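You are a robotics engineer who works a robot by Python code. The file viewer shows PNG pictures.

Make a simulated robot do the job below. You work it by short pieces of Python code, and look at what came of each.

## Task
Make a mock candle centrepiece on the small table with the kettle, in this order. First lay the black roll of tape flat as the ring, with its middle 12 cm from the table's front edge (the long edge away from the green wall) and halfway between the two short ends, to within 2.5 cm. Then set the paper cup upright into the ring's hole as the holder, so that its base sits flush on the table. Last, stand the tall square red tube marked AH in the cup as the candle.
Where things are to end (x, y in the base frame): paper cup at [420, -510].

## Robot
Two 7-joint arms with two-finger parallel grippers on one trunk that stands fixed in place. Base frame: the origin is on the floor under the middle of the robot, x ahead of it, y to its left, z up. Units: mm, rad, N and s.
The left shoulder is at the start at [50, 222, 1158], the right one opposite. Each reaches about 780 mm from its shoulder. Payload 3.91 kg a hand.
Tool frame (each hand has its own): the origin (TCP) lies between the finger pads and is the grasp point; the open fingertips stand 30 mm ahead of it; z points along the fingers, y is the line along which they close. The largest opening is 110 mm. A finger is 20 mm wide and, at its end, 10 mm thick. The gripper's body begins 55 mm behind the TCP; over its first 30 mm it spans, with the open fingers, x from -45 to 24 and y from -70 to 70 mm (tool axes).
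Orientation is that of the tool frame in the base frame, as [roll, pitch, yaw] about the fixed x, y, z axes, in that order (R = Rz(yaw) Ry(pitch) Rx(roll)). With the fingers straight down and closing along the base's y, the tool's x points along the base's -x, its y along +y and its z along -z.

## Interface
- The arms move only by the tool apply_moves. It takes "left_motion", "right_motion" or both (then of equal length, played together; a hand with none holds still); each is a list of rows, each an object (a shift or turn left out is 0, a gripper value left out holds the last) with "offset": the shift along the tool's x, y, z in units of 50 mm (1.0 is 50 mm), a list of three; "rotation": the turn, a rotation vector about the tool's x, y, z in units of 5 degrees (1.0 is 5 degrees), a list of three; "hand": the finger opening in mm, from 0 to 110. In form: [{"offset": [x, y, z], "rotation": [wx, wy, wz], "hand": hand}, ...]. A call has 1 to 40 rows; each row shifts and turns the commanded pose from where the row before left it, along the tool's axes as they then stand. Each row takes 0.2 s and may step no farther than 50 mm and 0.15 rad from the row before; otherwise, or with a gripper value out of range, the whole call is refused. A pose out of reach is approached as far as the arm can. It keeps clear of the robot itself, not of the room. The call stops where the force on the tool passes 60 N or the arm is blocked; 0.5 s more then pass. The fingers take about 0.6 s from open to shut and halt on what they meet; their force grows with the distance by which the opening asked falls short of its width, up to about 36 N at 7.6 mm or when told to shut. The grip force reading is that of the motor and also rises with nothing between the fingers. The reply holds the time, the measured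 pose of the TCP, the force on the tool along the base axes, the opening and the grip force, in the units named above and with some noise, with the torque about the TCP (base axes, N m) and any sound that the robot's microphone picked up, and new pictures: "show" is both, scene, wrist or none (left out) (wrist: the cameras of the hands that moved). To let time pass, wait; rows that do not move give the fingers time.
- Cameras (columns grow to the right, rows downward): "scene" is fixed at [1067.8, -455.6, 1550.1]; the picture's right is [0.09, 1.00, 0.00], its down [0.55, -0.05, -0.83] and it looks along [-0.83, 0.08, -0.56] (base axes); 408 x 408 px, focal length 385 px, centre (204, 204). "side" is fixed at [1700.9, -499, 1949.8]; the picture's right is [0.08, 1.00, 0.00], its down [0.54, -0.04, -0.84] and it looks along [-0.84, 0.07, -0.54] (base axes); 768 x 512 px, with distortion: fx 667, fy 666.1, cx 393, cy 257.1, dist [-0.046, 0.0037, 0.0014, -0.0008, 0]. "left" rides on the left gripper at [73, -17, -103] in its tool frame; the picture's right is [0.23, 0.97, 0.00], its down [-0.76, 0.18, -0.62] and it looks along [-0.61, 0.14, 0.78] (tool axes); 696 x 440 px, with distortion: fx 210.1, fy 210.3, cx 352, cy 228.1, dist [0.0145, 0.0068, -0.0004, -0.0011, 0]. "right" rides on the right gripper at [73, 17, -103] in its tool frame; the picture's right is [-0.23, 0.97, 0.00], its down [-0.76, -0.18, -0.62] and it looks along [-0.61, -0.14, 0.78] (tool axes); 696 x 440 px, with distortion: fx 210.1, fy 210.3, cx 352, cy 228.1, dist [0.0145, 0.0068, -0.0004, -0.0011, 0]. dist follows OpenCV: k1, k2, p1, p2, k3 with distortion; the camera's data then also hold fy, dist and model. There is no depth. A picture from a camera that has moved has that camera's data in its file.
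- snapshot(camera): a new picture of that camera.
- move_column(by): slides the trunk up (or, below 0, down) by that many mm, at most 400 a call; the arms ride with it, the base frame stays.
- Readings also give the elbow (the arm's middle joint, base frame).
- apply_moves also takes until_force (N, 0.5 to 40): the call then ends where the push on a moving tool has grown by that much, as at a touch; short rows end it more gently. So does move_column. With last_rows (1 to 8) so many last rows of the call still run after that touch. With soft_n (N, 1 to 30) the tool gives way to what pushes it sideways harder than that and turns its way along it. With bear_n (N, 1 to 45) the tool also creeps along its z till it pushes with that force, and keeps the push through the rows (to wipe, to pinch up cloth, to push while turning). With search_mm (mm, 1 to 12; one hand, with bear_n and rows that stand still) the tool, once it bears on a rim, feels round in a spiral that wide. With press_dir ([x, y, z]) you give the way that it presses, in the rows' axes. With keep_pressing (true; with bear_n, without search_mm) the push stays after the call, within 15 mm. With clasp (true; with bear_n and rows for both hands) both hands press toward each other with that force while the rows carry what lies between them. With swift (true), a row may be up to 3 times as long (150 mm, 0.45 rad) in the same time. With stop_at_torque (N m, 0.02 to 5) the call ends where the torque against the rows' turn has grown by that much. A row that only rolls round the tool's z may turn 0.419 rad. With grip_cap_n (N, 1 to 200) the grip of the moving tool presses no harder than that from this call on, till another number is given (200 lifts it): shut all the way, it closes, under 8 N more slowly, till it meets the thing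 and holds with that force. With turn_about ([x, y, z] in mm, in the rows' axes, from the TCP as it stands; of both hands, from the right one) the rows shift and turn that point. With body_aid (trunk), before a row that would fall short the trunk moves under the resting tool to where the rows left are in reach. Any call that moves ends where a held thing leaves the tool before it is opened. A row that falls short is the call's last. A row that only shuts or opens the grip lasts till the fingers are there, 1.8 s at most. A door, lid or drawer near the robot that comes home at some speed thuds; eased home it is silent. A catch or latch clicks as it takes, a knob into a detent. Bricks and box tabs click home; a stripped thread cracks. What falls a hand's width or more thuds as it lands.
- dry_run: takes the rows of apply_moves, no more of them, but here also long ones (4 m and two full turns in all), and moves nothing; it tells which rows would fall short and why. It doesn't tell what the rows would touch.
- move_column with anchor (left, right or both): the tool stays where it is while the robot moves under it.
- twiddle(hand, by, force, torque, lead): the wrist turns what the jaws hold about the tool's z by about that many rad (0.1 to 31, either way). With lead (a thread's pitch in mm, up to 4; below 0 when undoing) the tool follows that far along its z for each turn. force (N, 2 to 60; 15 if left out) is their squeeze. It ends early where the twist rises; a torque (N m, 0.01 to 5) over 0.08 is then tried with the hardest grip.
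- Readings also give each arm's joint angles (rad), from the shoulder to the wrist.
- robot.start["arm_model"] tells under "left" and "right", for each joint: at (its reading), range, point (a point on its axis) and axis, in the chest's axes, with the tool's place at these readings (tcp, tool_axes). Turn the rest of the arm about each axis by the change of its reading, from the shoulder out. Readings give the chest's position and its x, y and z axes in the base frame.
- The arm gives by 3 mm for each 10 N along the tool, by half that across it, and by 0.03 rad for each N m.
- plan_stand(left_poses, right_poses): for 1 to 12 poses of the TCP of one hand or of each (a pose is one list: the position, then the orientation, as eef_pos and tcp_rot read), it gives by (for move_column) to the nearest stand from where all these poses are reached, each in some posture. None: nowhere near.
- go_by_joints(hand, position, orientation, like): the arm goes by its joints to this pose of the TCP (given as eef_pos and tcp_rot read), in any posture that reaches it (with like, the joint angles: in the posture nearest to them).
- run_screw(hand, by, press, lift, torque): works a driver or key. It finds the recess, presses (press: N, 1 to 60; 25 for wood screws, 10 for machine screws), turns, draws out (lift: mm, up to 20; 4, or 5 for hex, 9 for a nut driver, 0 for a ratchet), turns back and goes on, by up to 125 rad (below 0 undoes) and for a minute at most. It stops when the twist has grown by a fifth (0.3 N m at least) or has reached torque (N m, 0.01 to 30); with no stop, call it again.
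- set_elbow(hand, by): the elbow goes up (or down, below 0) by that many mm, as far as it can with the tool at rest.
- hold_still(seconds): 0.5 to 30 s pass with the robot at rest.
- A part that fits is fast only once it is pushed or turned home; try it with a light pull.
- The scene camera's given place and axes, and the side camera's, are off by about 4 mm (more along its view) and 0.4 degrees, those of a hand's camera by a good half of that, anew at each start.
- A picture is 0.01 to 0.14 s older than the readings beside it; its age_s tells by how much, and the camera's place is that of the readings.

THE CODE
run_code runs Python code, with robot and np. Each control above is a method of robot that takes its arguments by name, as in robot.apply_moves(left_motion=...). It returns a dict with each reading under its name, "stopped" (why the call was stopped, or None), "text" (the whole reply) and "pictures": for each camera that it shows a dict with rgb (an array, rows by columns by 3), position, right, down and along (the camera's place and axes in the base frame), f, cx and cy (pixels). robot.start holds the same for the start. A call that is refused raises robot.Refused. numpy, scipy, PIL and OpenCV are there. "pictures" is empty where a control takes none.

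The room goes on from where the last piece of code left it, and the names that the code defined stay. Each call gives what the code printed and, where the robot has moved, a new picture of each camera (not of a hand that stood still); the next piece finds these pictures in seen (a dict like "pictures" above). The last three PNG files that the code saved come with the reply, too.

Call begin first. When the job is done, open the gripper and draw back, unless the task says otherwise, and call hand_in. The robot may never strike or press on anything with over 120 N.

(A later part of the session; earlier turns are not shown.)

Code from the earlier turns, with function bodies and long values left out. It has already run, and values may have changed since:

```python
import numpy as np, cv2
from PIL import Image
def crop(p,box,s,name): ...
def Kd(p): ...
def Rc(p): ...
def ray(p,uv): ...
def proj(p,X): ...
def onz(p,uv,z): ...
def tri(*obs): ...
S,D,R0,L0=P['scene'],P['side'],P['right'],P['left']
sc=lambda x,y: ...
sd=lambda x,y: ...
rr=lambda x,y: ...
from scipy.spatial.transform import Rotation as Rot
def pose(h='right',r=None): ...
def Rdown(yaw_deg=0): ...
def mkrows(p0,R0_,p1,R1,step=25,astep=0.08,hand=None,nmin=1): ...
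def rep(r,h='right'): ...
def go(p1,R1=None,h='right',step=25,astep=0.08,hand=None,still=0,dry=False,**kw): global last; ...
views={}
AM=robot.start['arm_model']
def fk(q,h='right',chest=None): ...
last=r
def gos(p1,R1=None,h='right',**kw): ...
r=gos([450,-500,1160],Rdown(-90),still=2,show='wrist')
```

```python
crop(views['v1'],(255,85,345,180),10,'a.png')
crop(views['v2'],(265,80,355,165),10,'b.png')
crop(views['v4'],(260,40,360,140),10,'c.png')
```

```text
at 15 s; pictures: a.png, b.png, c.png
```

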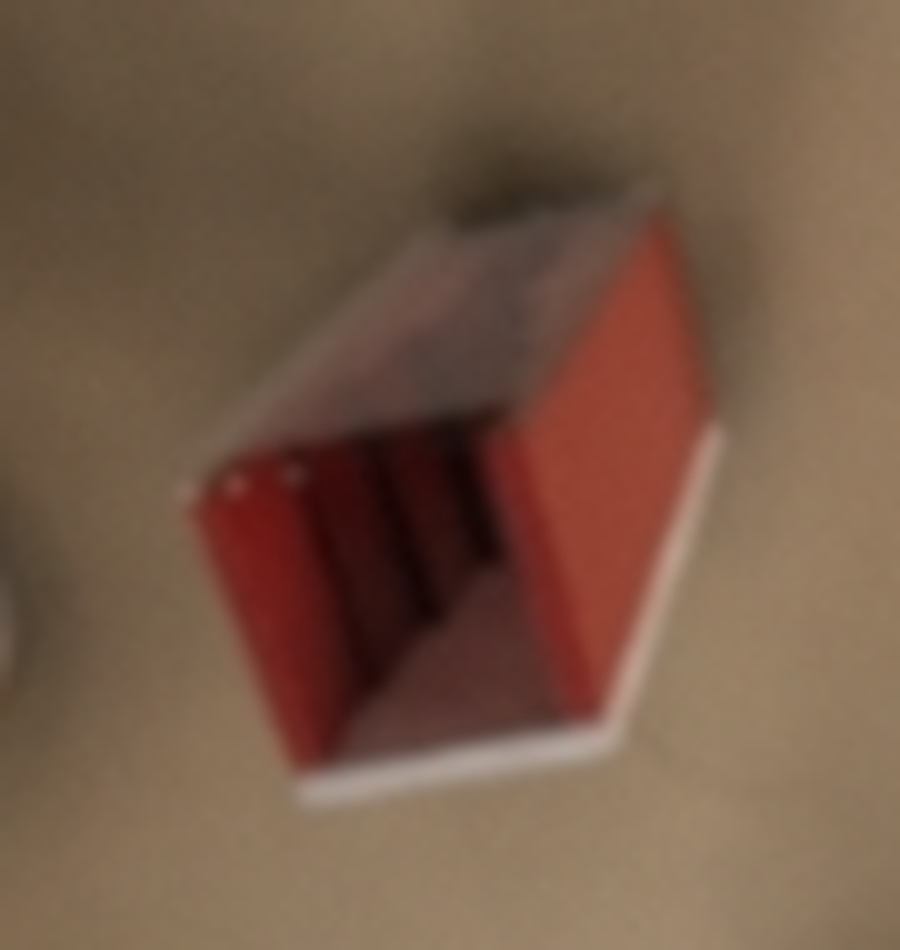

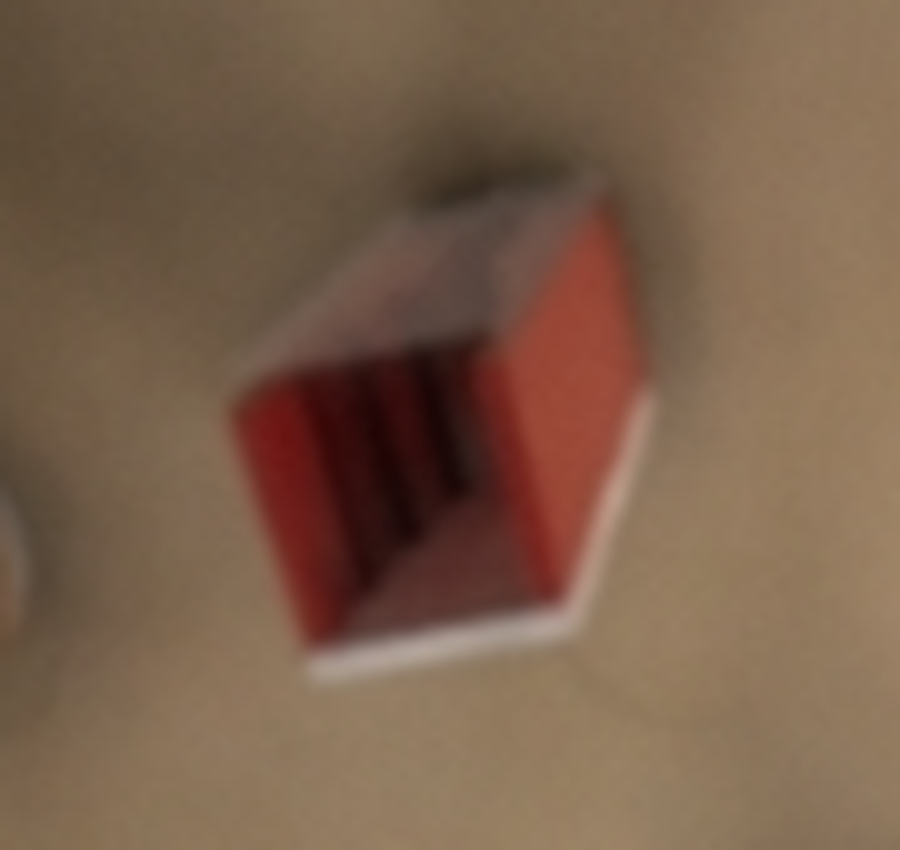

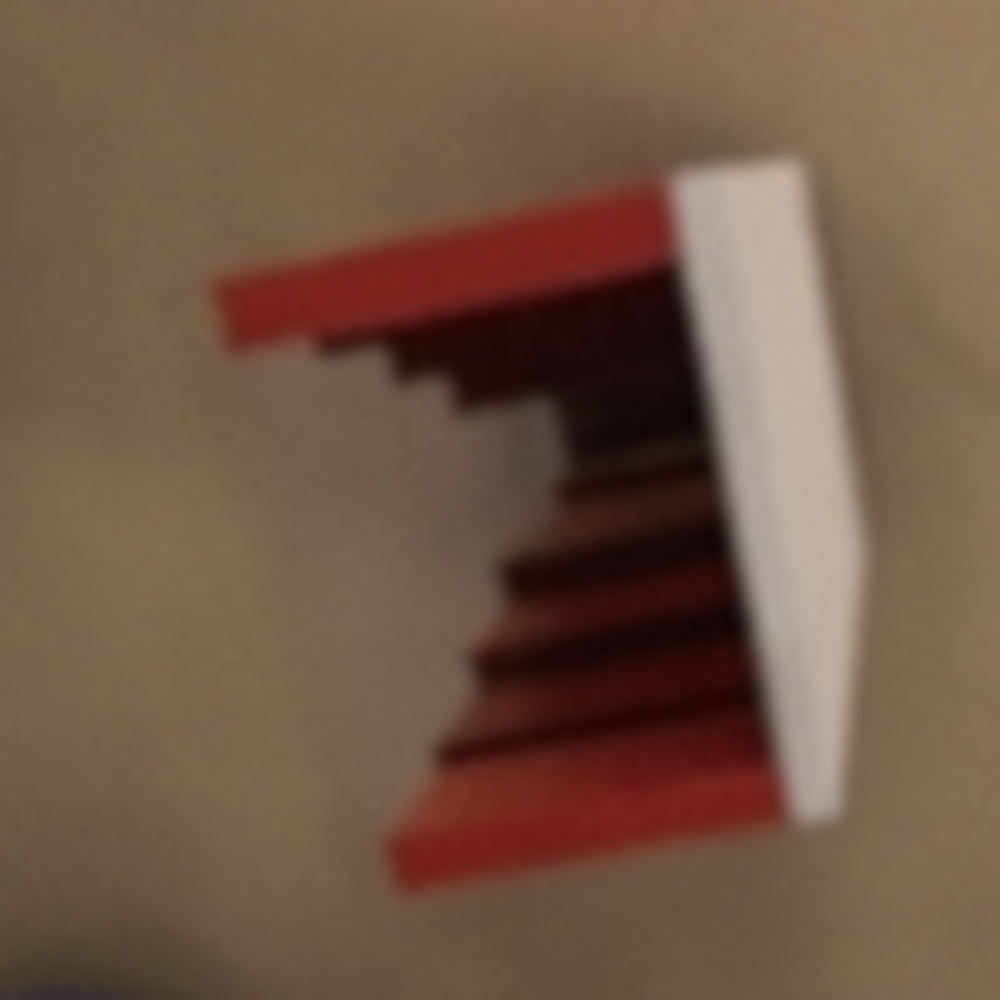

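```python
def cp(x0,y0,s): return lambda x,y:(x0+x/s-.5,y0+y/s-.5)
V=views
c4=cp(260,40,10);c1=cp(255,85,10);c2=cp(265,80,10);c3=cp(100,0,2.4);c6=cp(150,0,3)
print('A',tri((V['v4'],c4(213,285)),(V['v1'],c1(520,415)),(V['v2'],c2(497,345)),(V['v3'],c3(587,437)),(V['v6'],c6(131,625))))
print('B',tri((V['v4'],c4(715,165)),(V['v1'],c1(622,750)),(V['v2'],c2(578,632)),(V['v3'],c3(663,429)),(V['v6'],c6(220,605))))
print('C',tri((V['v4'],c4(838,822)),(V['v1'],c1(303,806)),(V['v2'],c2(315,688)),(V['v3'],c3(671,492))))
print('D',tri((V['v4'],c4(403,893)),(V['v1'],c1(190,510)),(V['v2'],c2(230,408)),(V['v3'],c3(601,501)),(V['v6'],c6(193,703))))
print('Bbot',tri((V['v4'],c4(803,158)),(V['v1'],c1(725,432)),(V['v2'],c2(657,397)),(V['v3'],c3(643,327)),(V['v6'],c6(358,455))))
print('Cbot',tri((V['v4'],c4(868,555)),(V['v6'],c6(389,526))))
print('corner',tri((V['v3'],c3(215,220)),(V['v6'],(55.5,102))))
from scipy.optimize import least_squares
def fitcirc(obs,x0,fixz=None):
    def res(x):
        z=x[2] if fixz is None else fixz
        out=[]
        for p,uvs in obs:
            for uv in uvs:
                X=onz(p,uv,z);out.append(np.hypot(X[0]-x[0],X[1]-x[1])-x[3])
        return np.array(out)
    s=least_squares(res,x0);return s.x.round(1),np.abs(s.fun).mean().round(2)
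tape_out=[(V['v6'],[c6(*a) for a in [(705,31),(829,190),(685,375),(559,225),(790,68),(600,105),(600,338),(785,318)]]),
          (V['v3'],[c3(*a) for a in [(1114,50),(940,253),(876,180),(1040,200),(900,85)]])]
print('tape out',fitcirc(tape_out,[490,-460,920,52]))
tape_in=[(V['v6'],[c6(*a) for a in [(703,92),(792,200),(685,340),(595,222)]]),
          (V['v3'],[c3(*a) for a in [(1030,24),(1078,80),(955,224),(906,165)]])]
print('tape core outer',fitcirc(tape_in,[490,-460,920,40]))
cup=[(V['v5'],[c6(*a) for a in [(542,176),(669,310),(555,454),(430,310),(630,215),(465,215),(470,412),(635,410)]]),
     (V['v4'],[c6(*a) for a in [(630,539),(720,620),(635,699),(545,620)]])]
print('cup rim',fitcirc(cup,[270,-715,983,45]))
for z in (872,876,880):
    print('cup floor',z,fitcirc([(V['v5'],[c6(*a) for a in [(563,220),(622,285),(567,355),(508,287)]])],[270,-715,z,25],fixz=z))
```

```text
A (array([ 245.8, -521.8, 1046.3]), [4.2, 1.7, 3.6, 3.4, 2.0])
B (array([ 288.4, -522.4, 1050.8]), [3.3, 1.1, 3.2, 4.2, 0.7])
C (array([ 287.2, -570.5, 1043.9]), [2.2, 1.3, 1.5, 0.9])
D (array([ 244.5, -566. , 1046.8]), [2.3, 2.2, 3.2, 1.4, 1.2])
Bbot (array([ 287.9, -521.9,  874.8]), [4.6, 1.9, 3.2, 1.7, 1.1])
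Cbot (array([ 289.6, -565.6,  885. ]), [0.2, 0.2])
corner (array([  14. , -386.6,  881.4]), [0.4, 0.4])
tape out (array([ 497. , -455.2,  923. ,   57.6]), np.float64(0.87))
tape core outer (array([ 496.3, -455. ,  927.8,   41.6]), np.float64(0.34))
cup rim (array([ 277.3, -707.7,  984.2,   46.6]), np.float64(1.5))
cup floor 872 (array([ 276.1, -708. ,  872. ,   29.9]), np.float64(0.1))
cup floor 876 (array([  276.5,  -707.6, -2612.4,    29.6]), np.float64(0.09))
cup floor 880 (array([ 276.8, -707.2,  897.3,   29.3]), np.float64(0.09))
at 15 s; pictures: none, as the robot has not moved
```

```python
print('kettle knob',tri((V['v6'],(655,252)),(D,sd(573,488))))
print('switch',tri((V['v6'],c6(995,345)),(D,sd(748,648))))
print('handle bottom',tri((V['v3'],c3(1115,388)),(L0,rr(185,522))))
r=gos([544,-455,1080],Rdown(-90),hand=50,still=2,show='wrist');V['v7']=r['pictures']['right']
r=gos([544,-455,990],Rdown(-90),still=2,show='wrist');V['v8']=r['pictures']['right']
crop(V['v7'],(150,0,550,260),3,'a.png')
crop(V['v8'],(150,0,550,260),3,'b.png')
```

```text
kettle knob (array([ 701.8, -636.6, 1119.7]), [3.4, 3.4])
switch (array([ 633.5, -540.4,  916.1]), [4.0, 4.0])
handle bottom (array([ 602.4, -623.3,  938.5]), [6.5, 6.5])
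t 16.4 stopped None pos [544.5, -454.1, 1081.5] rot [3.141, -0.001, 1.578] F [-0.2, 0.1, 0.1] M [0.0, 0.0, 0.0] w 50.1 gf 0.0 elb [268.7, -398.3, 1331.6] q [-1.061, 2.478, 0.431, 0.873, -0.723, 1.302, -1.724]
DRY: right hand would fall short: row 4 (row 4: joint 1, 2 at its end (1 is at the shoulder); short by 19.0 mm and 0.0 rad; another posture of the arm reaches the last pose; with body_aid the robot looks for a place from which the rows are in reach)
Traceback (most recent call last):
  File "code10", line 6, in <module>
    r=gos([544,-455,990],Rdown(-90),still=2,show='wrist');V['v8']=r['pictures']['right']
  File "code6", line 9, in gos
    print('DRY:',t); raise RuntimeError('not in reach')
                     ^^^^^^^^^^^^^^^^^^^^^^^^^^^^^^^^^^
RuntimeError: not in reach
at 16 s; pictures: scene, right, side
```

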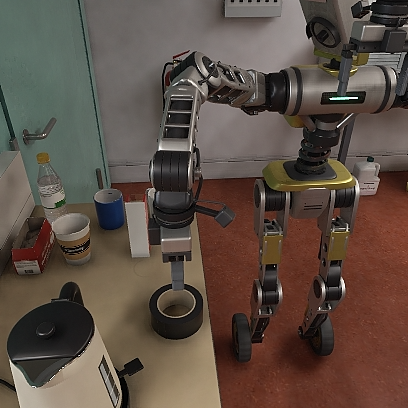

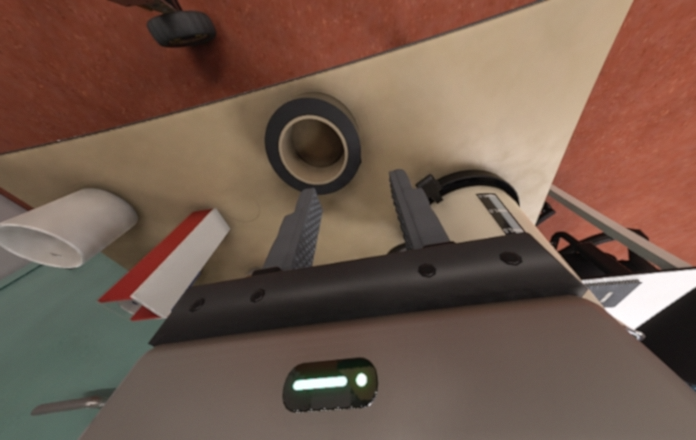

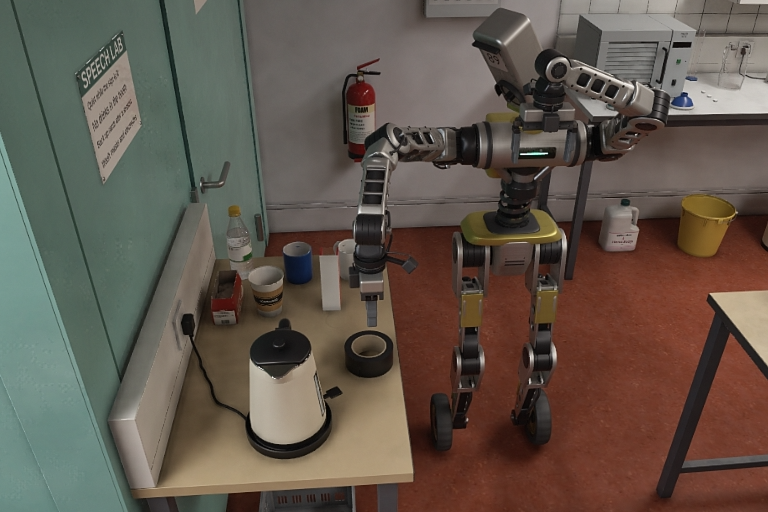

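```python
lim=np.array(AM['right']['range'])
def ik(p,R,q0,chest,w=0.0,elz=None):
    def res(q):
        P_,R_,pts=fk(q,chest=chest)
        o=[(P_-p)/10,Rot.from_matrix(R.T@R_).as_rotvec()*20,w*(q-q0)]
        if elz is not None:o.append([(pts[3][2]-elz)/30])
        return np.concatenate(o)
    s=least_squares(res,np.clip(q0,lim[:,0]+1e-3,lim[:,1]-1e-3),bounds=(lim[:,0],lim[:,1]))
    P_,R_,pts=fk(s.x,chest=chest)
    return s.x,np.linalg.norm(P_-p),pts[3],np.min(np.minimum(s.x-lim[:,0],lim[:,1]-s.x))
print(last['chest position'])
q=np.array(last['right_joint angles'])
for cz in (1233,1130):
  for p in ([544,-455,1081],[544,-455,920],[467,-510,920]):
    print(cz,p)
    qq=q.copy()
    for dz in (100,60,20,-20,-60,-100):
        qq,e,el,m=ik(np.array(p),Rdown(-90),qq,[0,0,cz],0.001,cz+dz)
        print('  ',qq,round(e,1),el.round(),round(m,2))
```

```text
[-1.4, -0.1, 1231.6]
1233 [544, -455, 1081]
   [-1.06  2.47  0.44  0.87 -0.73  1.3  -1.72] 0.0 [ 267. -400. 1333.] 0.09
   [-1.15  2.36  0.77  0.89 -1.02  1.39 -1.63] 0.8 [ 259. -421. 1310.] 0.0
   [-1.15  2.34  0.8   0.91 -1.05  1.39 -1.61] 2.4 [ 255. -425. 1309.] 0.0
   [-1.15  2.32  0.83  0.94 -1.08  1.39 -1.6 ] 4.1 [ 251. -430. 1308.] 0.0
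   [-1.15  2.3   0.85  0.96 -1.11  1.39 -1.58] 5.8 [ 247. -433. 1306.] 0.0
   [-1.15  2.28  0.87  0.99 -1.13  1.39 -1.57] 7.4 [ 244. -437. 1305.] 0.0
1233 [544, -455, 920]
   [-1.15  2.57  0.06  1.17 -0.4   0.7  -1.8 ] 33.5 [ 287. -383. 1317.] 0.0
   [-1.15  2.57  0.06  1.17 -0.4   0.7  -1.8 ] 33.5 [ 287. -383. 1317.] 0.0
   [-1.15  2.57  0.06  1.17 -0.39  0.7  -1.8 ] 33.5 [ 287. -383. 1317.] 0.0
   [-1.15  2.55  0.08  1.17 -0.43  0.7  -1.79] 33.6 [ 285. -387. 1316.] 0.0
   [-1.15  2.53  0.11  1.17 -0.47  0.7  -1.77] 33.9 [ 282. -392. 1314.] 0.0
   [-1.15  2.51  0.14  1.18 -0.52  0.71 -1.74] 34.4 [ 278. -397. 1313.] 0.0
1233 [467, -510, 920]
   [-1.15  2.49 -0.1   1.16 -0.22  0.73 -2.05] 6.6 [ 273. -404. 1311.] 0.0
   [-1.15  2.39  0.05  1.16 -0.48  0.77 -1.91] 6.1 [ 257. -425. 1303.] 0.0
   [-1.15  2.3   0.18  1.17 -0.68  0.81 -1.81] 7.8 [ 242. -442. 1297.] 0.0
   [-1.15  2.24  0.27  1.2  -0.81  0.83 -1.75] 10.0 [ 230. -452. 1292.] 0.0
   [-1.15  2.19  0.33  1.22 -0.9   0.84 -1.71] 12.2 [ 221. -460. 1289.] 0.0
   [-1.15  2.16  0.37  1.24 -0.97  0.85 -1.67] 14.3 [ 213. -466. 1285.] 0.0
1130 [544, -455, 1081]
   [-1.08  2.42  0.97  0.7  -1.14  1.68 -1.68] 0.0 [ 262. -406. 1230.] 0.07
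   [-1.15  2.38  1.19  0.72 -1.31  1.74 -1.65] 1.2 [ 261. -414. 1216.] 0.0
   [-1.15  2.36  1.21  0.75 -1.33  1.73 -1.63] 2.9 [ 258. -418. 1215.] 0.0
   [-1.15  2.34  1.23  0.79 -1.34  1.73 -1.62] 4.6 [ 255. -423. 1214.] 0.0
   [-1.15  2.32  1.24  0.81 -1.35  1.72 -1.6 ] 6.3 [ 251. -426. 1212.] 0.0
   [-1.15  2.31  1.25  0.84 -1.36  1.72 -1.59] 8.0 [ 248. -430. 1211.] 0.0
1130 [544, -455, 920]
   [-1.12  2.57  0.18  0.91 -0.46  1.11 -1.81] 1.3 [ 285. -381. 1221.] 0.0
   [-1.15  2.48  0.38  0.91 -0.67  1.16 -1.73] 1.5 [ 276. -399. 1210.] 0.0
   [-1.15  2.44  0.46  0.94 -0.77  1.16 -1.69] 3.6 [ 270. -408. 1208.] 0.0
   [-1.15  2.4   0.51  0.97 -0.83  1.16 -1.66] 5.5 [ 264. -415. 1206.] 0.0
   [-1.15  2.37  0.56  0.99 -0.89  1.17 -1.64] 7.3 [ 259. -421. 1205.] 0.0
   [-1.15  2.35  0.59  1.02 -0.93  1.17 -1.62] 9.1 [ 255. -426. 1203.] 0.0
1130 [467, -510, 920]
   [-0.91  2.24  0.26  1.19 -0.84  1.1  -1.73] 0.0 [ 211. -453. 1230.] 0.24
   [-1.07  2.07  0.68  1.19 -1.17  1.26 -1.62] 0.0 [ 191. -478. 1190.] 0.08
   [-1.15  2.01  0.85  1.21 -1.28  1.32 -1.59] 1.3 [ 184. -485. 1175.] 0.0
   [-1.15  2.    0.86  1.23 -1.3   1.31 -1.58] 3.2 [ 180. -487. 1174.] 0.0
   [-1.15  1.98  0.88  1.25 -1.31  1.31 -1.57] 5.1 [ 176. -489. 1172.] 0.0
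   [-1.15  1.96  0.89  1.27 -1.33  1.31 -1.57] 7.0 [ 172. -491. 1170.] 0.0
at 16 s; pictures: none, as the robot has not moved
```

```python
import time
def ikm(p,R,q0,chest):
    mid=lim.mean(1);half=(lim[:,1]-lim[:,0])/2
    def res(q):
        P_,R_,pts=fk(q,chest=chest)
        m=np.minimum(q-lim[:,0],lim[:,1]-q)
        return np.concatenate([(P_-p)/2,Rot.from_matrix(R.T@R_).as_rotvec()*60,np.maximum(0,0.7-m)**2*2])
    s=least_squares(res,np.clip(q0,lim[:,0]+1e-3,lim[:,1]-1e-3),bounds=(lim[:,0],lim[:,1]),max_nfev=40)
    P_,R_,pts=fk(s.x,chest=chest)
    return s.x,np.linalg.norm(P_-p),pts[3],np.min(np.minimum(s.x-lim[:,0],lim[:,1]-s.x))
qB=np.array([1.5,0.9,-1.5,1.2,-1.3,1.4,-1.6])
t0=time.time()
for cz in (1233,1160):
  print(cz)
  for p in ([544,-455,1081],[544,-455,920],[467,-510,920],[277,-708,970],[277,-708,1060],[420,-510,970],[420,-510,1060],[267,-545,1030],[267,-545,1170],[420,-510,1170]):
    qq,e,el,m=ikm(np.array(p),Rdown(-90),qB,[0,0,cz])
    print('  ',p,qq,round(e,1),el.round(),round(m,2))
print(time.time()-t0)
```

```text
1233
   [544, -455, 1081] [ 1.84  0.84 -2.01  0.88 -1.29  1.51 -1.58] 0.0 [ 256. -432. 1282.] 0.49
   [544, -455, 920] [ 1.34  0.8  -1.61  0.75 -1.53  1.32 -1.62] 0.0 [ 267. -421. 1182.] 0.69
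   [467, -510, 920] [ 1.31  1.12 -1.61  1.09 -1.55  1.27 -1.6 ] 0.0 [ 192. -481. 1194.] 0.73
   [277, -708, 970] [ 1.23  1.57 -1.54  0.93 -1.38  1.32 -2.23] 0.0 [  69. -520. 1227.] 0.68
   [277, -708, 1060] [ 0.88  1.62 -0.88  0.97 -1.55  1.59 -2.21] 0.0 [  58. -520. 1243.] 0.41
   [420, -510, 970] [ 1.51  1.33 -1.74  1.4  -1.55  1.34 -1.51] 0.0 [ 139. -507. 1224.] 0.66
   [420, -510, 1060] [ 1.96  1.34 -2.    1.43 -1.48  1.54 -1.51] 0.0 [ 131. -508. 1258.] 0.47
   [267, -545, 1030] [ 1.16  1.89 -1.32  1.83 -1.48  1.4  -1.62] 0.0 [ -16. -511. 1267.] 0.61
   [267, -545, 1170] [ 0.61  2.09 -0.62  1.74 -1.15  1.56 -1.71] 0.0 [ -16. -486. 1355.] 0.45
   [420, -510, 1170] [ 2.33  1.25 -2.16  1.33 -1.39  1.76 -1.54] 0.0 [ 138. -499. 1301.] 0.24
1160
   [544, -455, 1081] [ 2.    0.77 -2.09  0.78 -1.21  1.64 -1.63] 0.0 [ 259. -418. 1244.] 0.37
   [544, -455, 920] [ 1.6   0.85 -1.86  0.87 -1.38  1.38 -1.58] 0.0 [ 261. -433. 1160.] 0.62
   [467, -510, 920] [ 1.64  1.17 -1.86  1.18 -1.46  1.37 -1.58] 0.0 [ 184. -489. 1164.] 0.63
   [277, -708, 970] [ 0.93  1.62 -0.99  0.97 -1.51  1.54 -2.21] 0.0 [  58. -520. 1168.] 0.47
   [277, -708, 1060] [ 2.37  1.55 -2.01  0.91 -1.79  1.86 -2.25] 0.0 [  73. -519. 1171.] 0.15
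   [420, -510, 970] [ 1.9   1.35 -1.98  1.43 -1.49  1.5  -1.51] 0.0 [ 132. -508. 1180.] 0.51
   [420, -510, 1060] [ 2.22  1.29 -2.11  1.38 -1.42  1.7  -1.52] 0.0 [ 134. -504. 1211.] 0.31
   [267, -545, 1030] [ 0.95  1.94 -0.96  1.81 -1.36  1.55 -1.64] 0.0 [ -19. -505. 1223.] 0.46
   [267, -545, 1170] [ 0.45  2.21 -0.42  1.6  -0.99  1.66 -1.79] 0.0 [  -8. -465. 1323.] 0.35
   [420, -510, 1170] [ 2.49  1.12 -2.24  1.18 -1.3   1.88 -1.6 ] 0.0 [ 148. -483. 1268.] 0.13
4.575050354003906
at 16 s; pictures: none, as the robot has not moved
```

```python
r=gos([480,-440,1170],Rdown(-90))
r=gos([300,-440,1200],Rdown(-90),still=1)
q0=np.array(last['right_joint angles']);ch=last['chest position']
qT,e,el,m=ikm(np.array([440,-430,1130]),Rdown(-90),qB,ch);print(qT,e,el,m)
for s in np.linspace(0,1,9):
    P_,R_,pts=fk(q0+(qT-q0)*s);print(P_.round(),R_[:,2],pts[3].round())
```

```text
t 17.8 stopped None pos [480.5, -438.0, 1167.5] rot [-3.141, 0.002, 1.566] F [0.3, -0.2, 0.2] M [0.03, 0.01, -0.02] w 50.1 gf 0.1 elb [194.2, -422.2, 1398.1] q [-0.632, 2.381, 0.312, 1.253, -0.812, 1.382, -1.569]
t 19.9 stopped None pos [299.8, -439.0, 1202.0] rot [3.14, 0.001, 1.567] F [-0.6, 0.2, -0.4] M [-0.01, 0.04, -0.01] w 50.1 gf 0.1 elb [11.3, -473.9, 1387.9] q [0.356, 2.15, -0.229, 1.923, -1.004, 1.545, -1.393]
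[ 2.18  1.19 -2.09  1.52 -1.36  1.64 -1.29] 0.0029694765846193143 [ 158.99 -491.88 1296.53] 0.36952439376526125
[ 299. -441. 1201.] [ 0. -0. -1.] [  12. -474. 1387.]
[ 293. -467. 1177.] [ 0.05  0.11 -0.99] [  -4. -493. 1345.]
[ 298. -477. 1146.] [ 0.08  0.22 -0.97] [  -3. -507. 1302.]
[ 315. -472. 1117.] [ 0.08  0.3  -0.95] [  13. -516. 1267.]
[ 339. -457. 1095.] [ 0.06  0.34 -0.94] [  41. -520. 1242.]
[ 367. -440. 1085.] [ 0.03  0.34 -0.94] [  76. -519. 1233.]
[ 395. -426. 1086.] [-0.    0.28 -0.96] [ 111. -514. 1240.]
[ 420. -421. 1101.] [-0.01  0.16 -0.99] [ 140. -505. 1262.]
[ 440. -430. 1130.] [ 0.  0. -1.] [ 159. -492. 1297.]
at 20 s; pictures: scene, right, side
```

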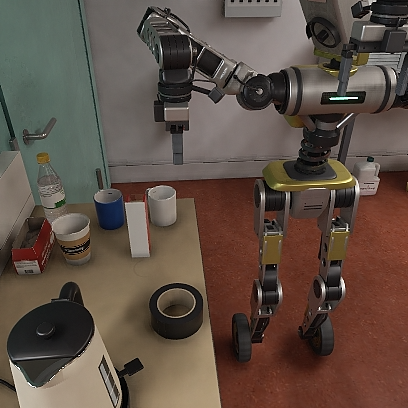

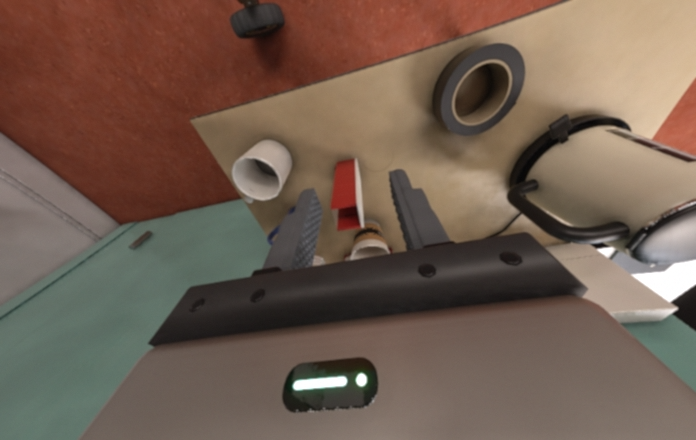

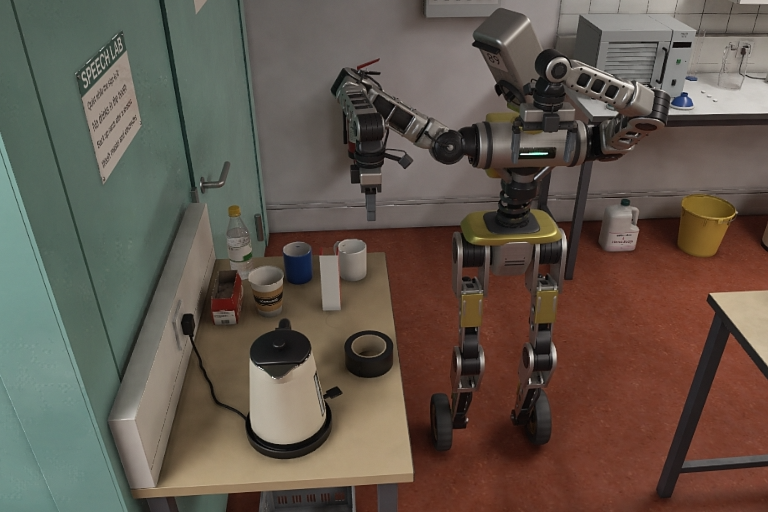

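```python
r=gos([310,-380,1210],Rdown(-90),still=1)
q0=np.array(last['right_joint angles']);ch=last['chest position']
pT=np.array([440,-380,1145])
qT,e,el,m=ikm(pT,Rdown(-90),qB,ch);print(qT,e,el,m)
ok=True
for s in np.linspace(0,1,9):
    P_,R_,pts=fk(q0+(qT-q0)*s);print(P_.round(),R_[:,2],pts[3].round())
    if P_[2]<1070 or P_[1]<-460: ok=False
if ok:
    r=robot.go_by_joints(hand='right',position=list(map(float,pT)),orientation=list(map(float,Rot.from_matrix(Rdown(-90)).as_euler('xyz'))),like=list(map(float,qT)))
    last=r;rep(r)
    go([544,-455,1080],Rdown(-90),dry=True)
```

```text
t 21.1 stopped None pos [309.0, -382.6, 1209.8] rot [3.141, 0.002, 1.576] F [0.7, 0.4, -0.7] M [0.01, -0.02, -0.03] w 50.1 gf 0.2 elb [31.5, -461.2, 1412.9] q [0.216, 2.213, -0.03, 2.014, -0.913, 1.492, -1.241]
[ 2.22  1.12 -2.1   1.61 -1.3   1.63 -1.14] 0.0026837729827336745 [ 170.96 -482.18 1312.13] 0.37553713308941283
[ 308. -382. 1209.] [ 0. -0. -1.] [  30. -461. 1410.]
[ 301. -419. 1194.] [ 0.06  0.13 -0.99] [   3. -485. 1365.]
[ 303. -436. 1167.] [ 0.1   0.25 -0.96] [  -2. -504. 1316.]
[ 317. -434. 1137.] [ 0.11  0.35 -0.93] [  12. -515. 1274.]
[ 341. -418. 1114.] [ 0.08  0.4  -0.91] [  42. -520. 1245.]
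[ 369. -395. 1102.] [ 0.03  0.4  -0.92] [  81. -519. 1233.]
[ 396. -376. 1102.] [-0.01  0.33 -0.94] [ 121. -511. 1242.]
[ 421. -369. 1116.] [-0.02  0.19 -0.98] [ 153. -499. 1270.]
[ 440. -380. 1145.] [ 0.  0. -1.] [ 171. -482. 1312.]
t 25.3 stopped None pos [440.7, -379.2, 1143.5] rot [-3.139, -0.001, 1.569] F [0.3, 0.1, -0.3] M [0.05, 0.03, 0.03] w 50.1 gf 0.1 elb [170.6, -482.7, 1314.4] q [2.229, 1.119, -2.114, 1.618, -1.295, 1.621, -1.14]
every row is in reach
at 25 s; pictures: scene, right, side
```

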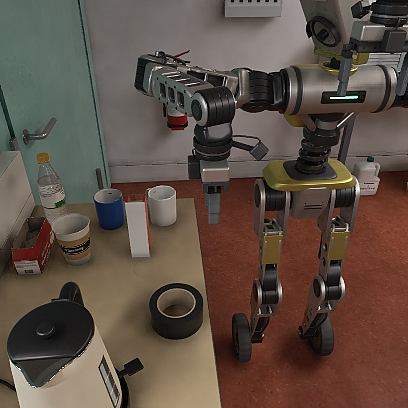

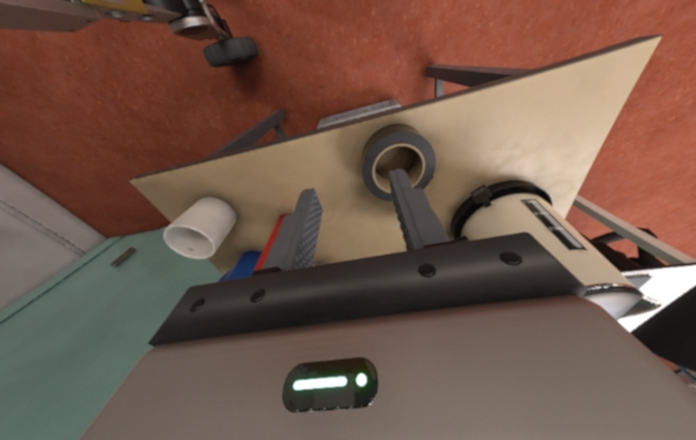

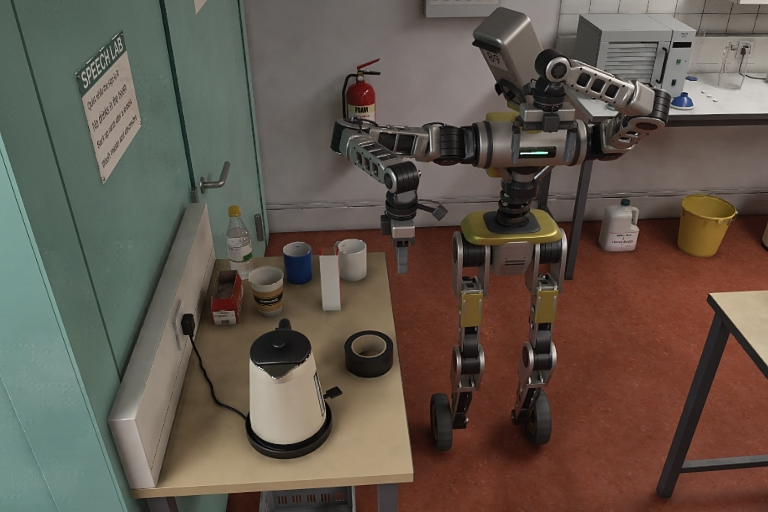

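```python
V['v9']=seen['right']
r=gos([544,-455,1080],Rdown(-90),still=1)
r=gos([544,-455,990],Rdown(-90),still=3,show='wrist');V['v8']=r['pictures']['right']
def circ(c,rad,n=90):
    a=np.linspace(0,2*np.pi,n);return np.c_[c[0]+rad*np.cos(a),c[1]+rad*np.sin(a),np.full(n,c[2])]
def overlay(p,box,s,name,curves=(),gain=1.0):
    im=np.array(Image.fromarray(p['rgb']).crop(box).resize((int((box[2]-box[0])*s),int((box[3]-box[1])*s)),Image.LANCZOS))
    im=np.clip(im*float(gain),0,255).astype(np.uint8)
    for cv in curves:
        uv=(proj(p,cv)+.5-np.array(box[:2]))*s
        for u in uv: cv2.circle(im,(int(u[0]),int(u[1])),1,(0,255,0),-1)
    Image.fromarray(im).save(name)
overlay(V['v8'],(150,0,550,280),3,'a.png',[circ([497,-455,925],57.6),circ([497,-455,925],41.6),circ([497,-455,875],38)],1.3)
```

```text
t 27.1 stopped None pos [544.3, -454.5, 1083.0] rot [-3.14, -0.001, 1.571] F [-0.3, 0.7, -0.1] M [0.03, 0.0, 0.05] w 50.1 gf 0.0 elb [261.4, -426.4, 1289.9] q [1.883, 0.819, -2.112, 0.862, -1.206, 1.484, -1.602]
t 28.5 stopped None pos [543.9, -455.1, 987.5] rot [3.135, 0.001, 1.571] F [-0.2, 0.1, 0.2] M [0.03, -0.01, -0.02] w 50.1 gf 0.1 elb [263.5, -428.4, 1246.8] q [1.691, 0.826, -2.098, 0.873, -1.216, 1.29, -1.595]
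at 29 s; pictures: scene, right, side, a.png
```

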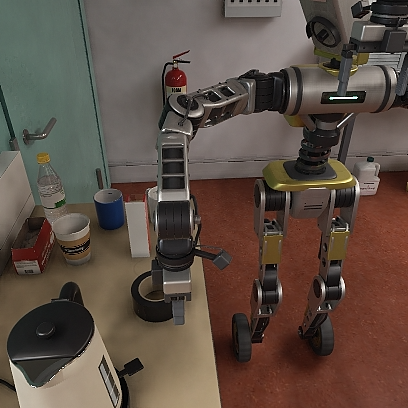

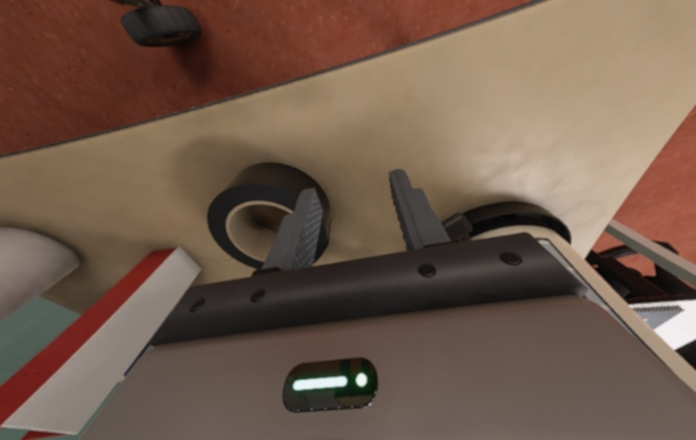

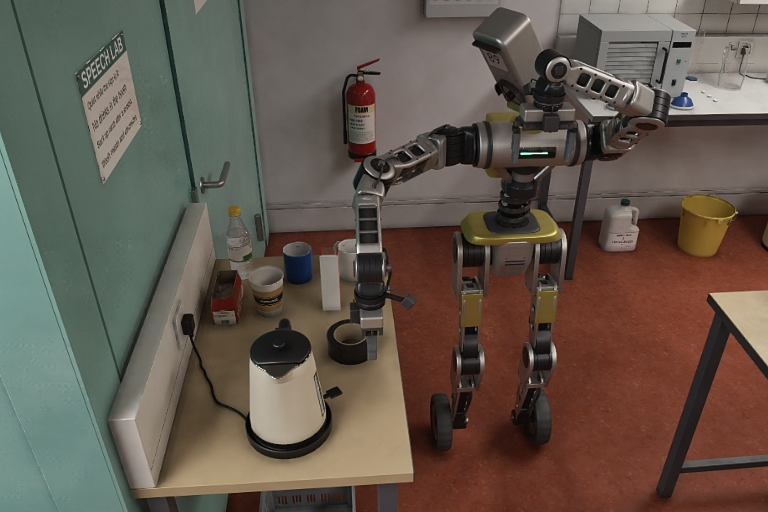

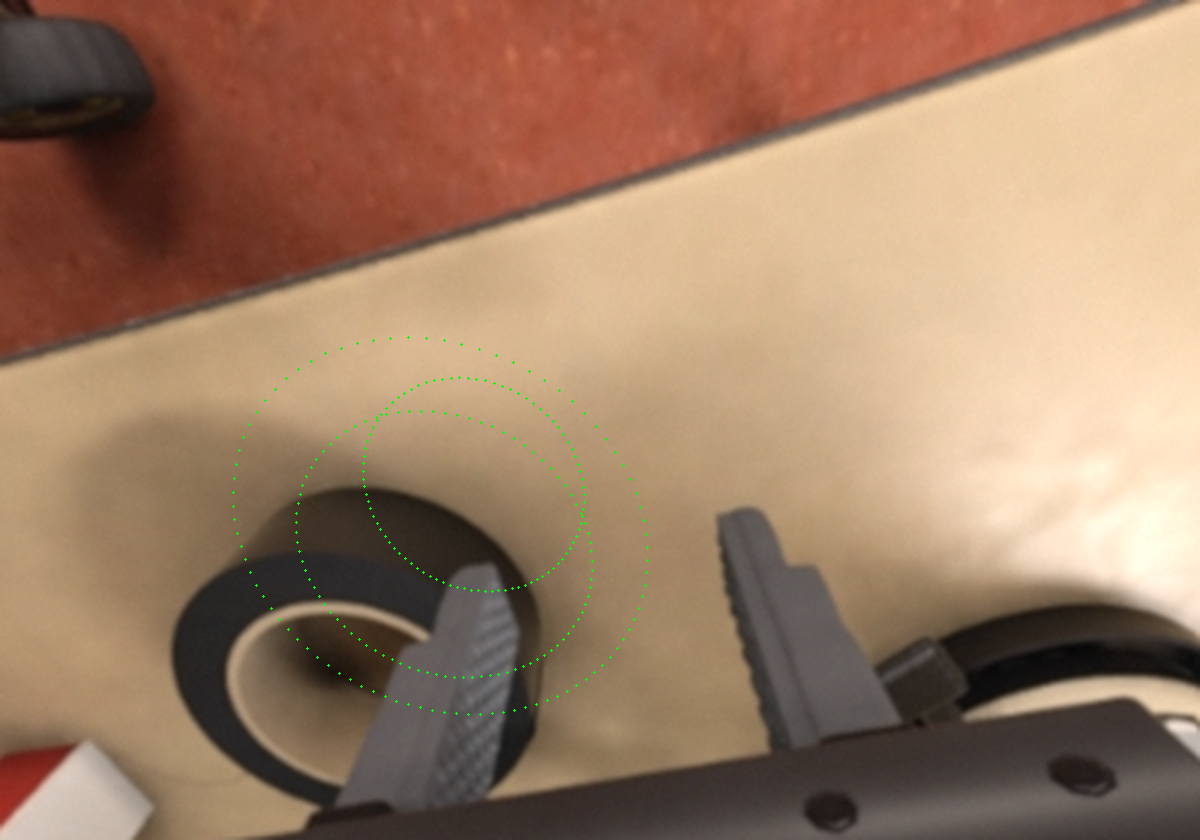

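```python
print(r['text'])
a=seen['scene']
r=gos([500,-500,1090],Rdown(-90),still=3,show='both');V['v10']=r['pictures']['right']
r2=robot.hold_still(seconds=2);last=r2
s=robot.snapshot(camera='right');print(s.keys());V['v11']=s['pictures']['right']
sd2=robot.snapshot(camera='side')['pictures']['side']
crop(V['v10'],(150,0,550,260),3,'a.png');crop(V['v11'],(150,0,550,260),3,'b.png')
d=np.abs(sd2['rgb'].astype(int)-D['rgb'].astype(int)).sum(2)
Image.fromarray(np.clip(d*2,0,255).astype(np.uint8)).crop((100,190,440,512)).resize((1020,966)).save('c.png')
```

```text
time_s: 28.5
left_eef_pos: [336.7, -53.3, 1343.7]
left_tcp_rot: [3.141, -0.002, -3.141]
left_wrist_force: [-0.2, 0.6, 0.1]
left_mean force: [0.22, 0.08, 0.35]
left_moment: [-0.01, -0.03, -0.02]
left_width: 110.2
left_finger_force: 0.0
left_joint angles: [2.208, 0.007, -1.325, 1.25, -0.998, 1.958, -1.702]
left_elbow: [285.0, 205.1, 1415.3]
right_eef_pos: [543.9, -455.1, 987.5]
right_tcp_rot: [3.135, 0.001, 1.571]
right_wrist_force: [-0.2, 0.1, 0.2]
right_mean force: [-0.32, -0.02, -0.33]
right_moment: [0.03, -0.01, -0.02]
right_width: 50.1
right_finger_force: 0.1
right_joint angles: [1.691, 0.826, -2.098, 0.873, -1.216, 1.29, -1.595]
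right_elbow: [263.5, -428.4, 1246.8]
right joints allow a turn about the tool's z of: [4.712, -1.396]
trunk travel left (down, up): [-475.0, 7.0]
chest position: [-0.7, -0.9, 1233.4]
chest axes: [[1.0, 0.0, -0.0001], [0.0, 1.0, 0.0001], [0.0001, -0.0001, 1.0]]
t 30.2 stopped None pos [498.1, -501.6, 1090.5] rot [-3.141, 0.0, 1.572] F [0.6, 0.1, 0.2] M [-0.03, 0.04, 0.01] w 50.1 gf 0.0 elb [212.9, -465.3, 1292.2] q [1.998, 1.0, -2.162, 1.012, -1.26, 1.508, -1.637]
dict_keys(['stopped', 'text', 'taken', 'pictures'])
at 32 s; pictures: scene, right, side, a.png, b.png, c.png
```

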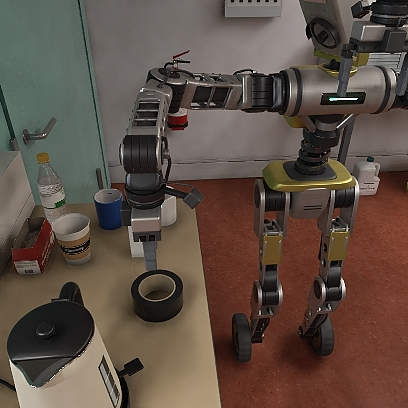

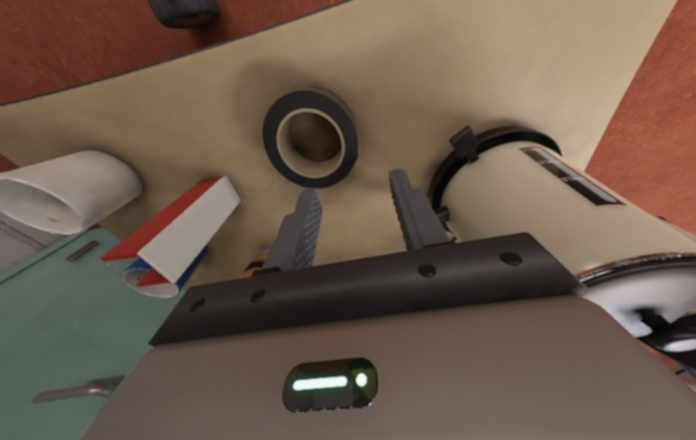

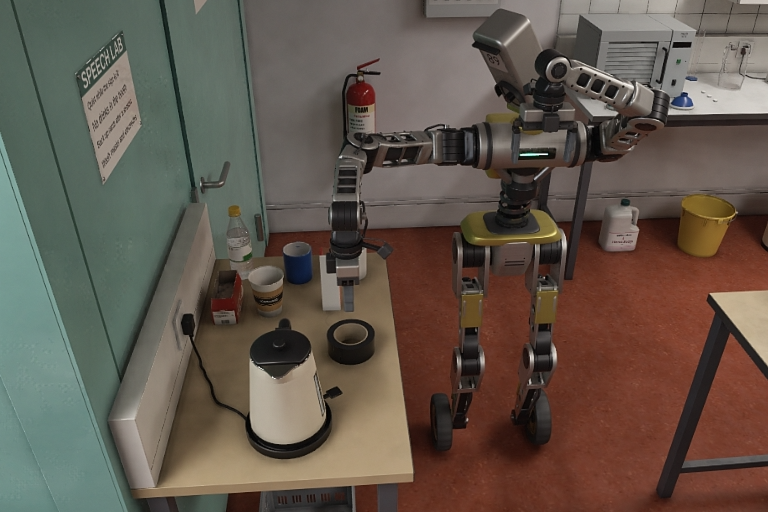

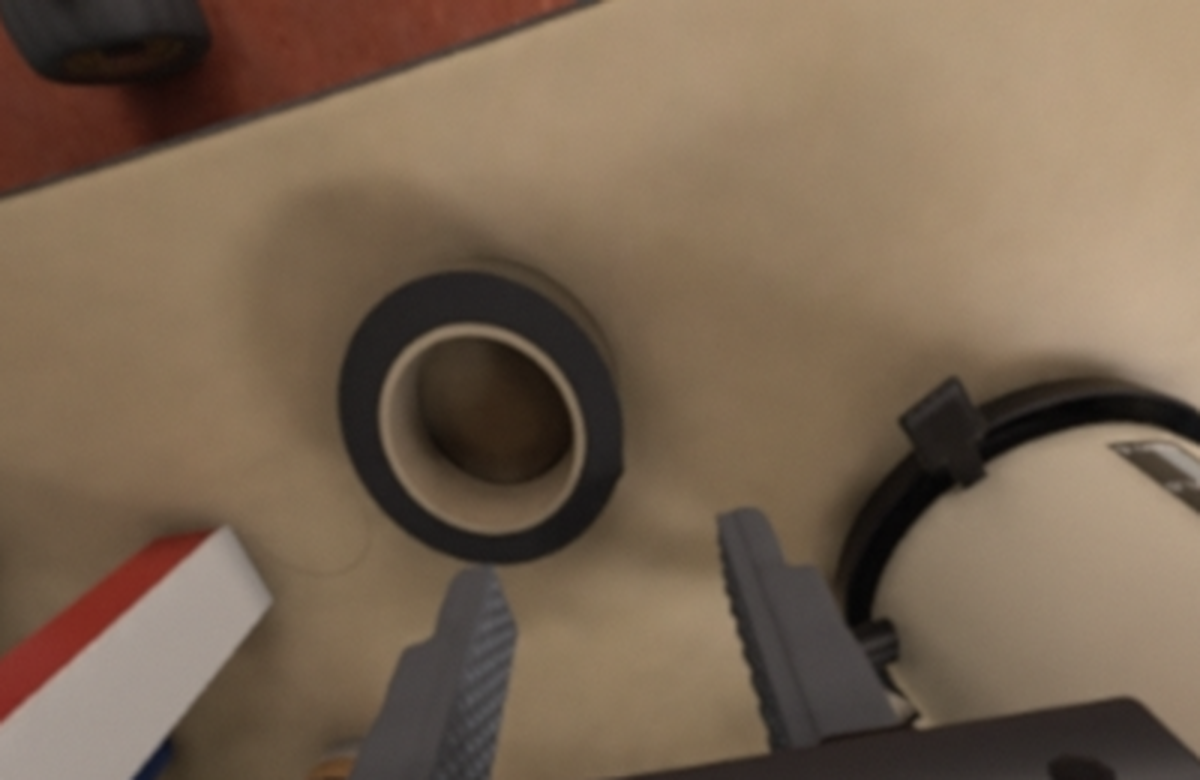

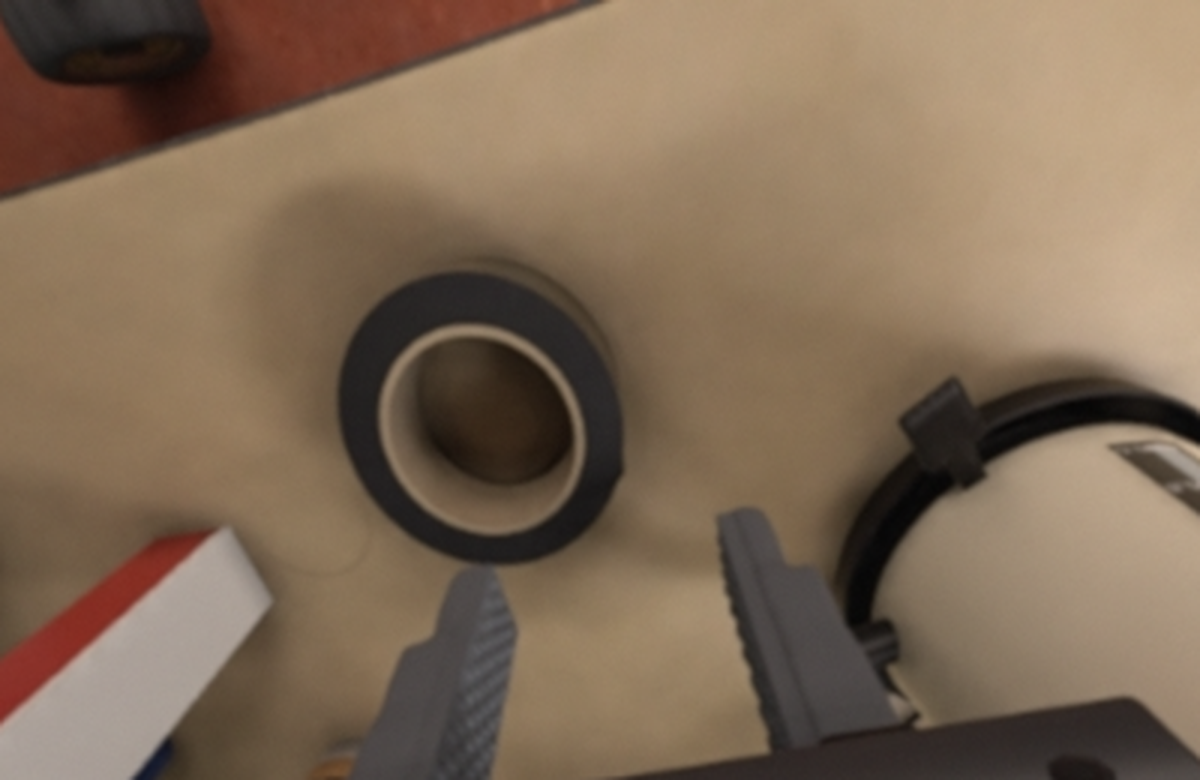

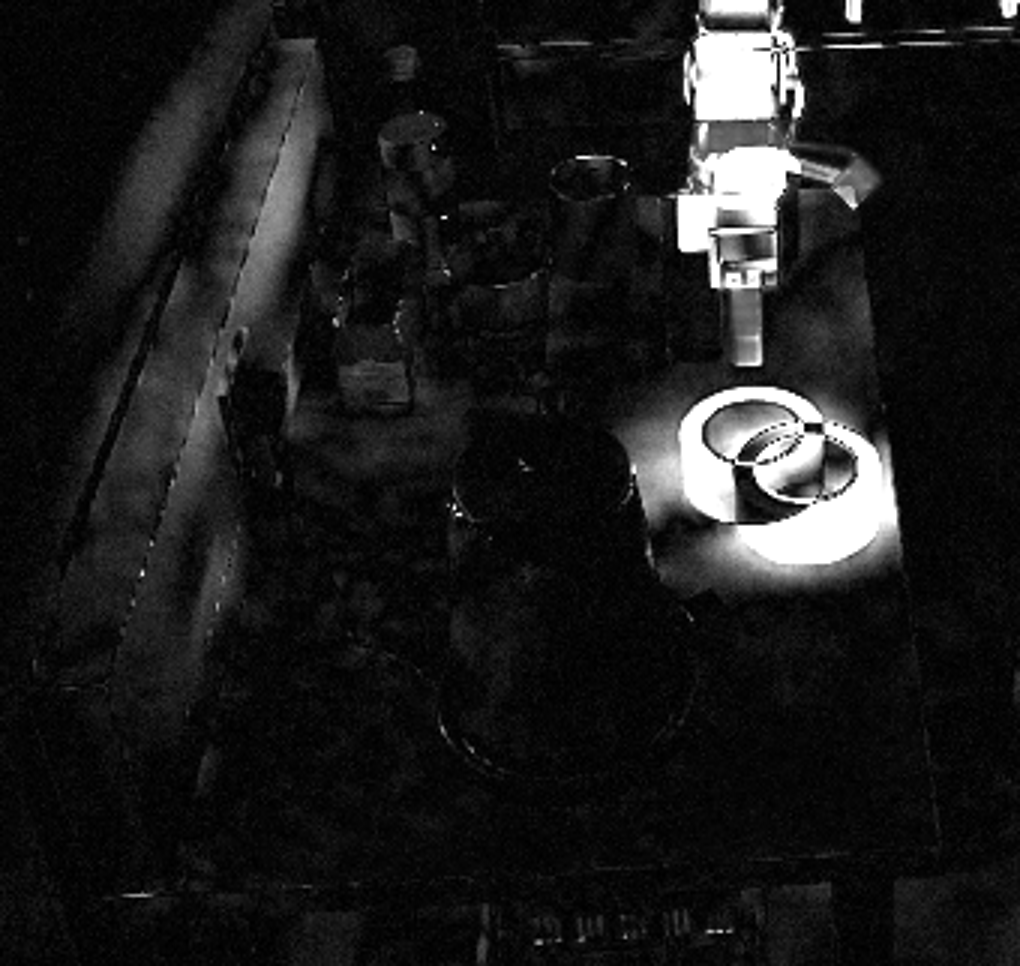

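```python
from scipy.ndimage import map_coordinates,gaussian_filter
def edges(p,c,rad,sign,span=4,angs=None,minc=1.0):
    g=gaussian_filter(p['rgb'].astype(float).mean(2),0.6)
    out=[]
    for a in (np.radians(np.arange(0,360,6)) if angs is None else np.radians(angs)):
        rs=np.arange(rad-span,rad+span+.01,.1)
        X=np.c_[c[0]+rs*np.cos(a),c[1]+rs*np.sin(a),np.full(len(rs),c[2])]
        uv=proj(p,X)
        if uv.min()<1 or uv[:,0].max()>g.shape[1]-2 or uv[:,1].max()>g.shape[0]-2: continue
        v=map_coordinates(g,[uv[:,1],uv[:,0]],order=3,prefilter=False)
        d=np.gradient(v)*10*sign;i=np.argmax(d)
        if 0<i<len(rs)-1 and d[i]>minc: out.append(uv[i])
    return out
def fitc(obs,x0,fixz=None,fixr=None):
    def res(x):
        z=x[2] if fixz is None else fixz; r_=x[3] if fixr is None else fixr
        out=[]
        for p,uvs in obs:
            K,d=Kd(p);n=cv2.undistortPoints(np.array(uvs,float)[:,None,:],K,d)[:,0]
            v=np.c_[n,np.ones(len(n))]@Rc(p);X=p['position']+v*((z-p['position'][2])/v[:,2])[:,None]
            out.append(np.hypot(X[:,0]-x[0],X[:,1]-x[1])-r_)
        return np.concatenate(out+[1e-4*(x-np.array(x0))])
    s=least_squares(res,np.array(x0,float),loss='soft_l1',f_scale=0.5);return s.x.round(1),np.median(np.abs(s.fun)).round(2),len(s.fun)
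x,e=fitcirc([(V['v11'],[c6(*a) for a in [(470,323),(586,435),(497,535),(378,415)]])],[455,-500,925,41.6],fixz=925);print(x,e)
c=[x[0],x[1],925]
obs=[(V[k],edges(V[k],c,41.3,-1)) for k in ('v10','v11')]+[(V['v8'],edges(V['v8'],c,41.3,-1,angs=np.arange(70,230,6)))]
print('new',fitc(obs,[*c,41.3]))
obs=[(V[k],edges(V[k],[497,-455,925],41.3,-1)) for k in ('v3','v6','v7','v9')]
print('old',fitc(obs,[497,-455,925,41.3]))
for k in ('v3','v6','v7','v9'): print(k,fitc([(V[k],edges(V[k],[497,-455,925],41.3,-1))],[497,-455,925,41.3],fixz=925))
```

```text
[ 448.4 -497.9  925.    42.3] 0.17
new (array([ 449.2, -497.1,  928.6,   41.3]), np.float64(0.08), 151)
old (array([ 497. , -455.7,  926.7,   41.5]), np.float64(0.45), 237)
v3 (array([ 497.8, -455.1,  925. ,   41.7]), np.float64(0.16), 64)
v6 (array([ 496.3, -455.9,  925. ,   41.8]), np.float64(0.05), 64)
v7 (array([ 496.7, -456.6,  925. ,   41.8]), np.float64(0.05), 64)
v9 (array([ 498.5, -457. ,  925. ,   42.2]), np.float64(0.09), 57)
at 32 s; pictures: none, as the robot has not moved
```

```python
r=gos([496.5,-497.5,975],Rdown(-90),step=15,still=3,show='wrist');V['v12']=r['pictures']['right']
overlay(V['v12'],(150,0,550,280),3,'a.png',[circ([449,-497.5,927],57.3),circ([449,-497.5,927],41.5),circ([449,-497.5,877],38)],1.3)
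```

```text
t 34.5 stopped None pos [498.2, -497.9, 976.1] rot [-3.141, 0.0, 1.572] F [0.5, 0.6, -0.6] M [-0.03, 0.0, 0.01] w 50.1 gf 0.2 elb [222.5, -461.7, 1252.2] q [1.773, 0.995, -2.203, 1.03, -1.223, 1.243, -1.63]
at 35 s; pictures: scene, right, side, a.png
```

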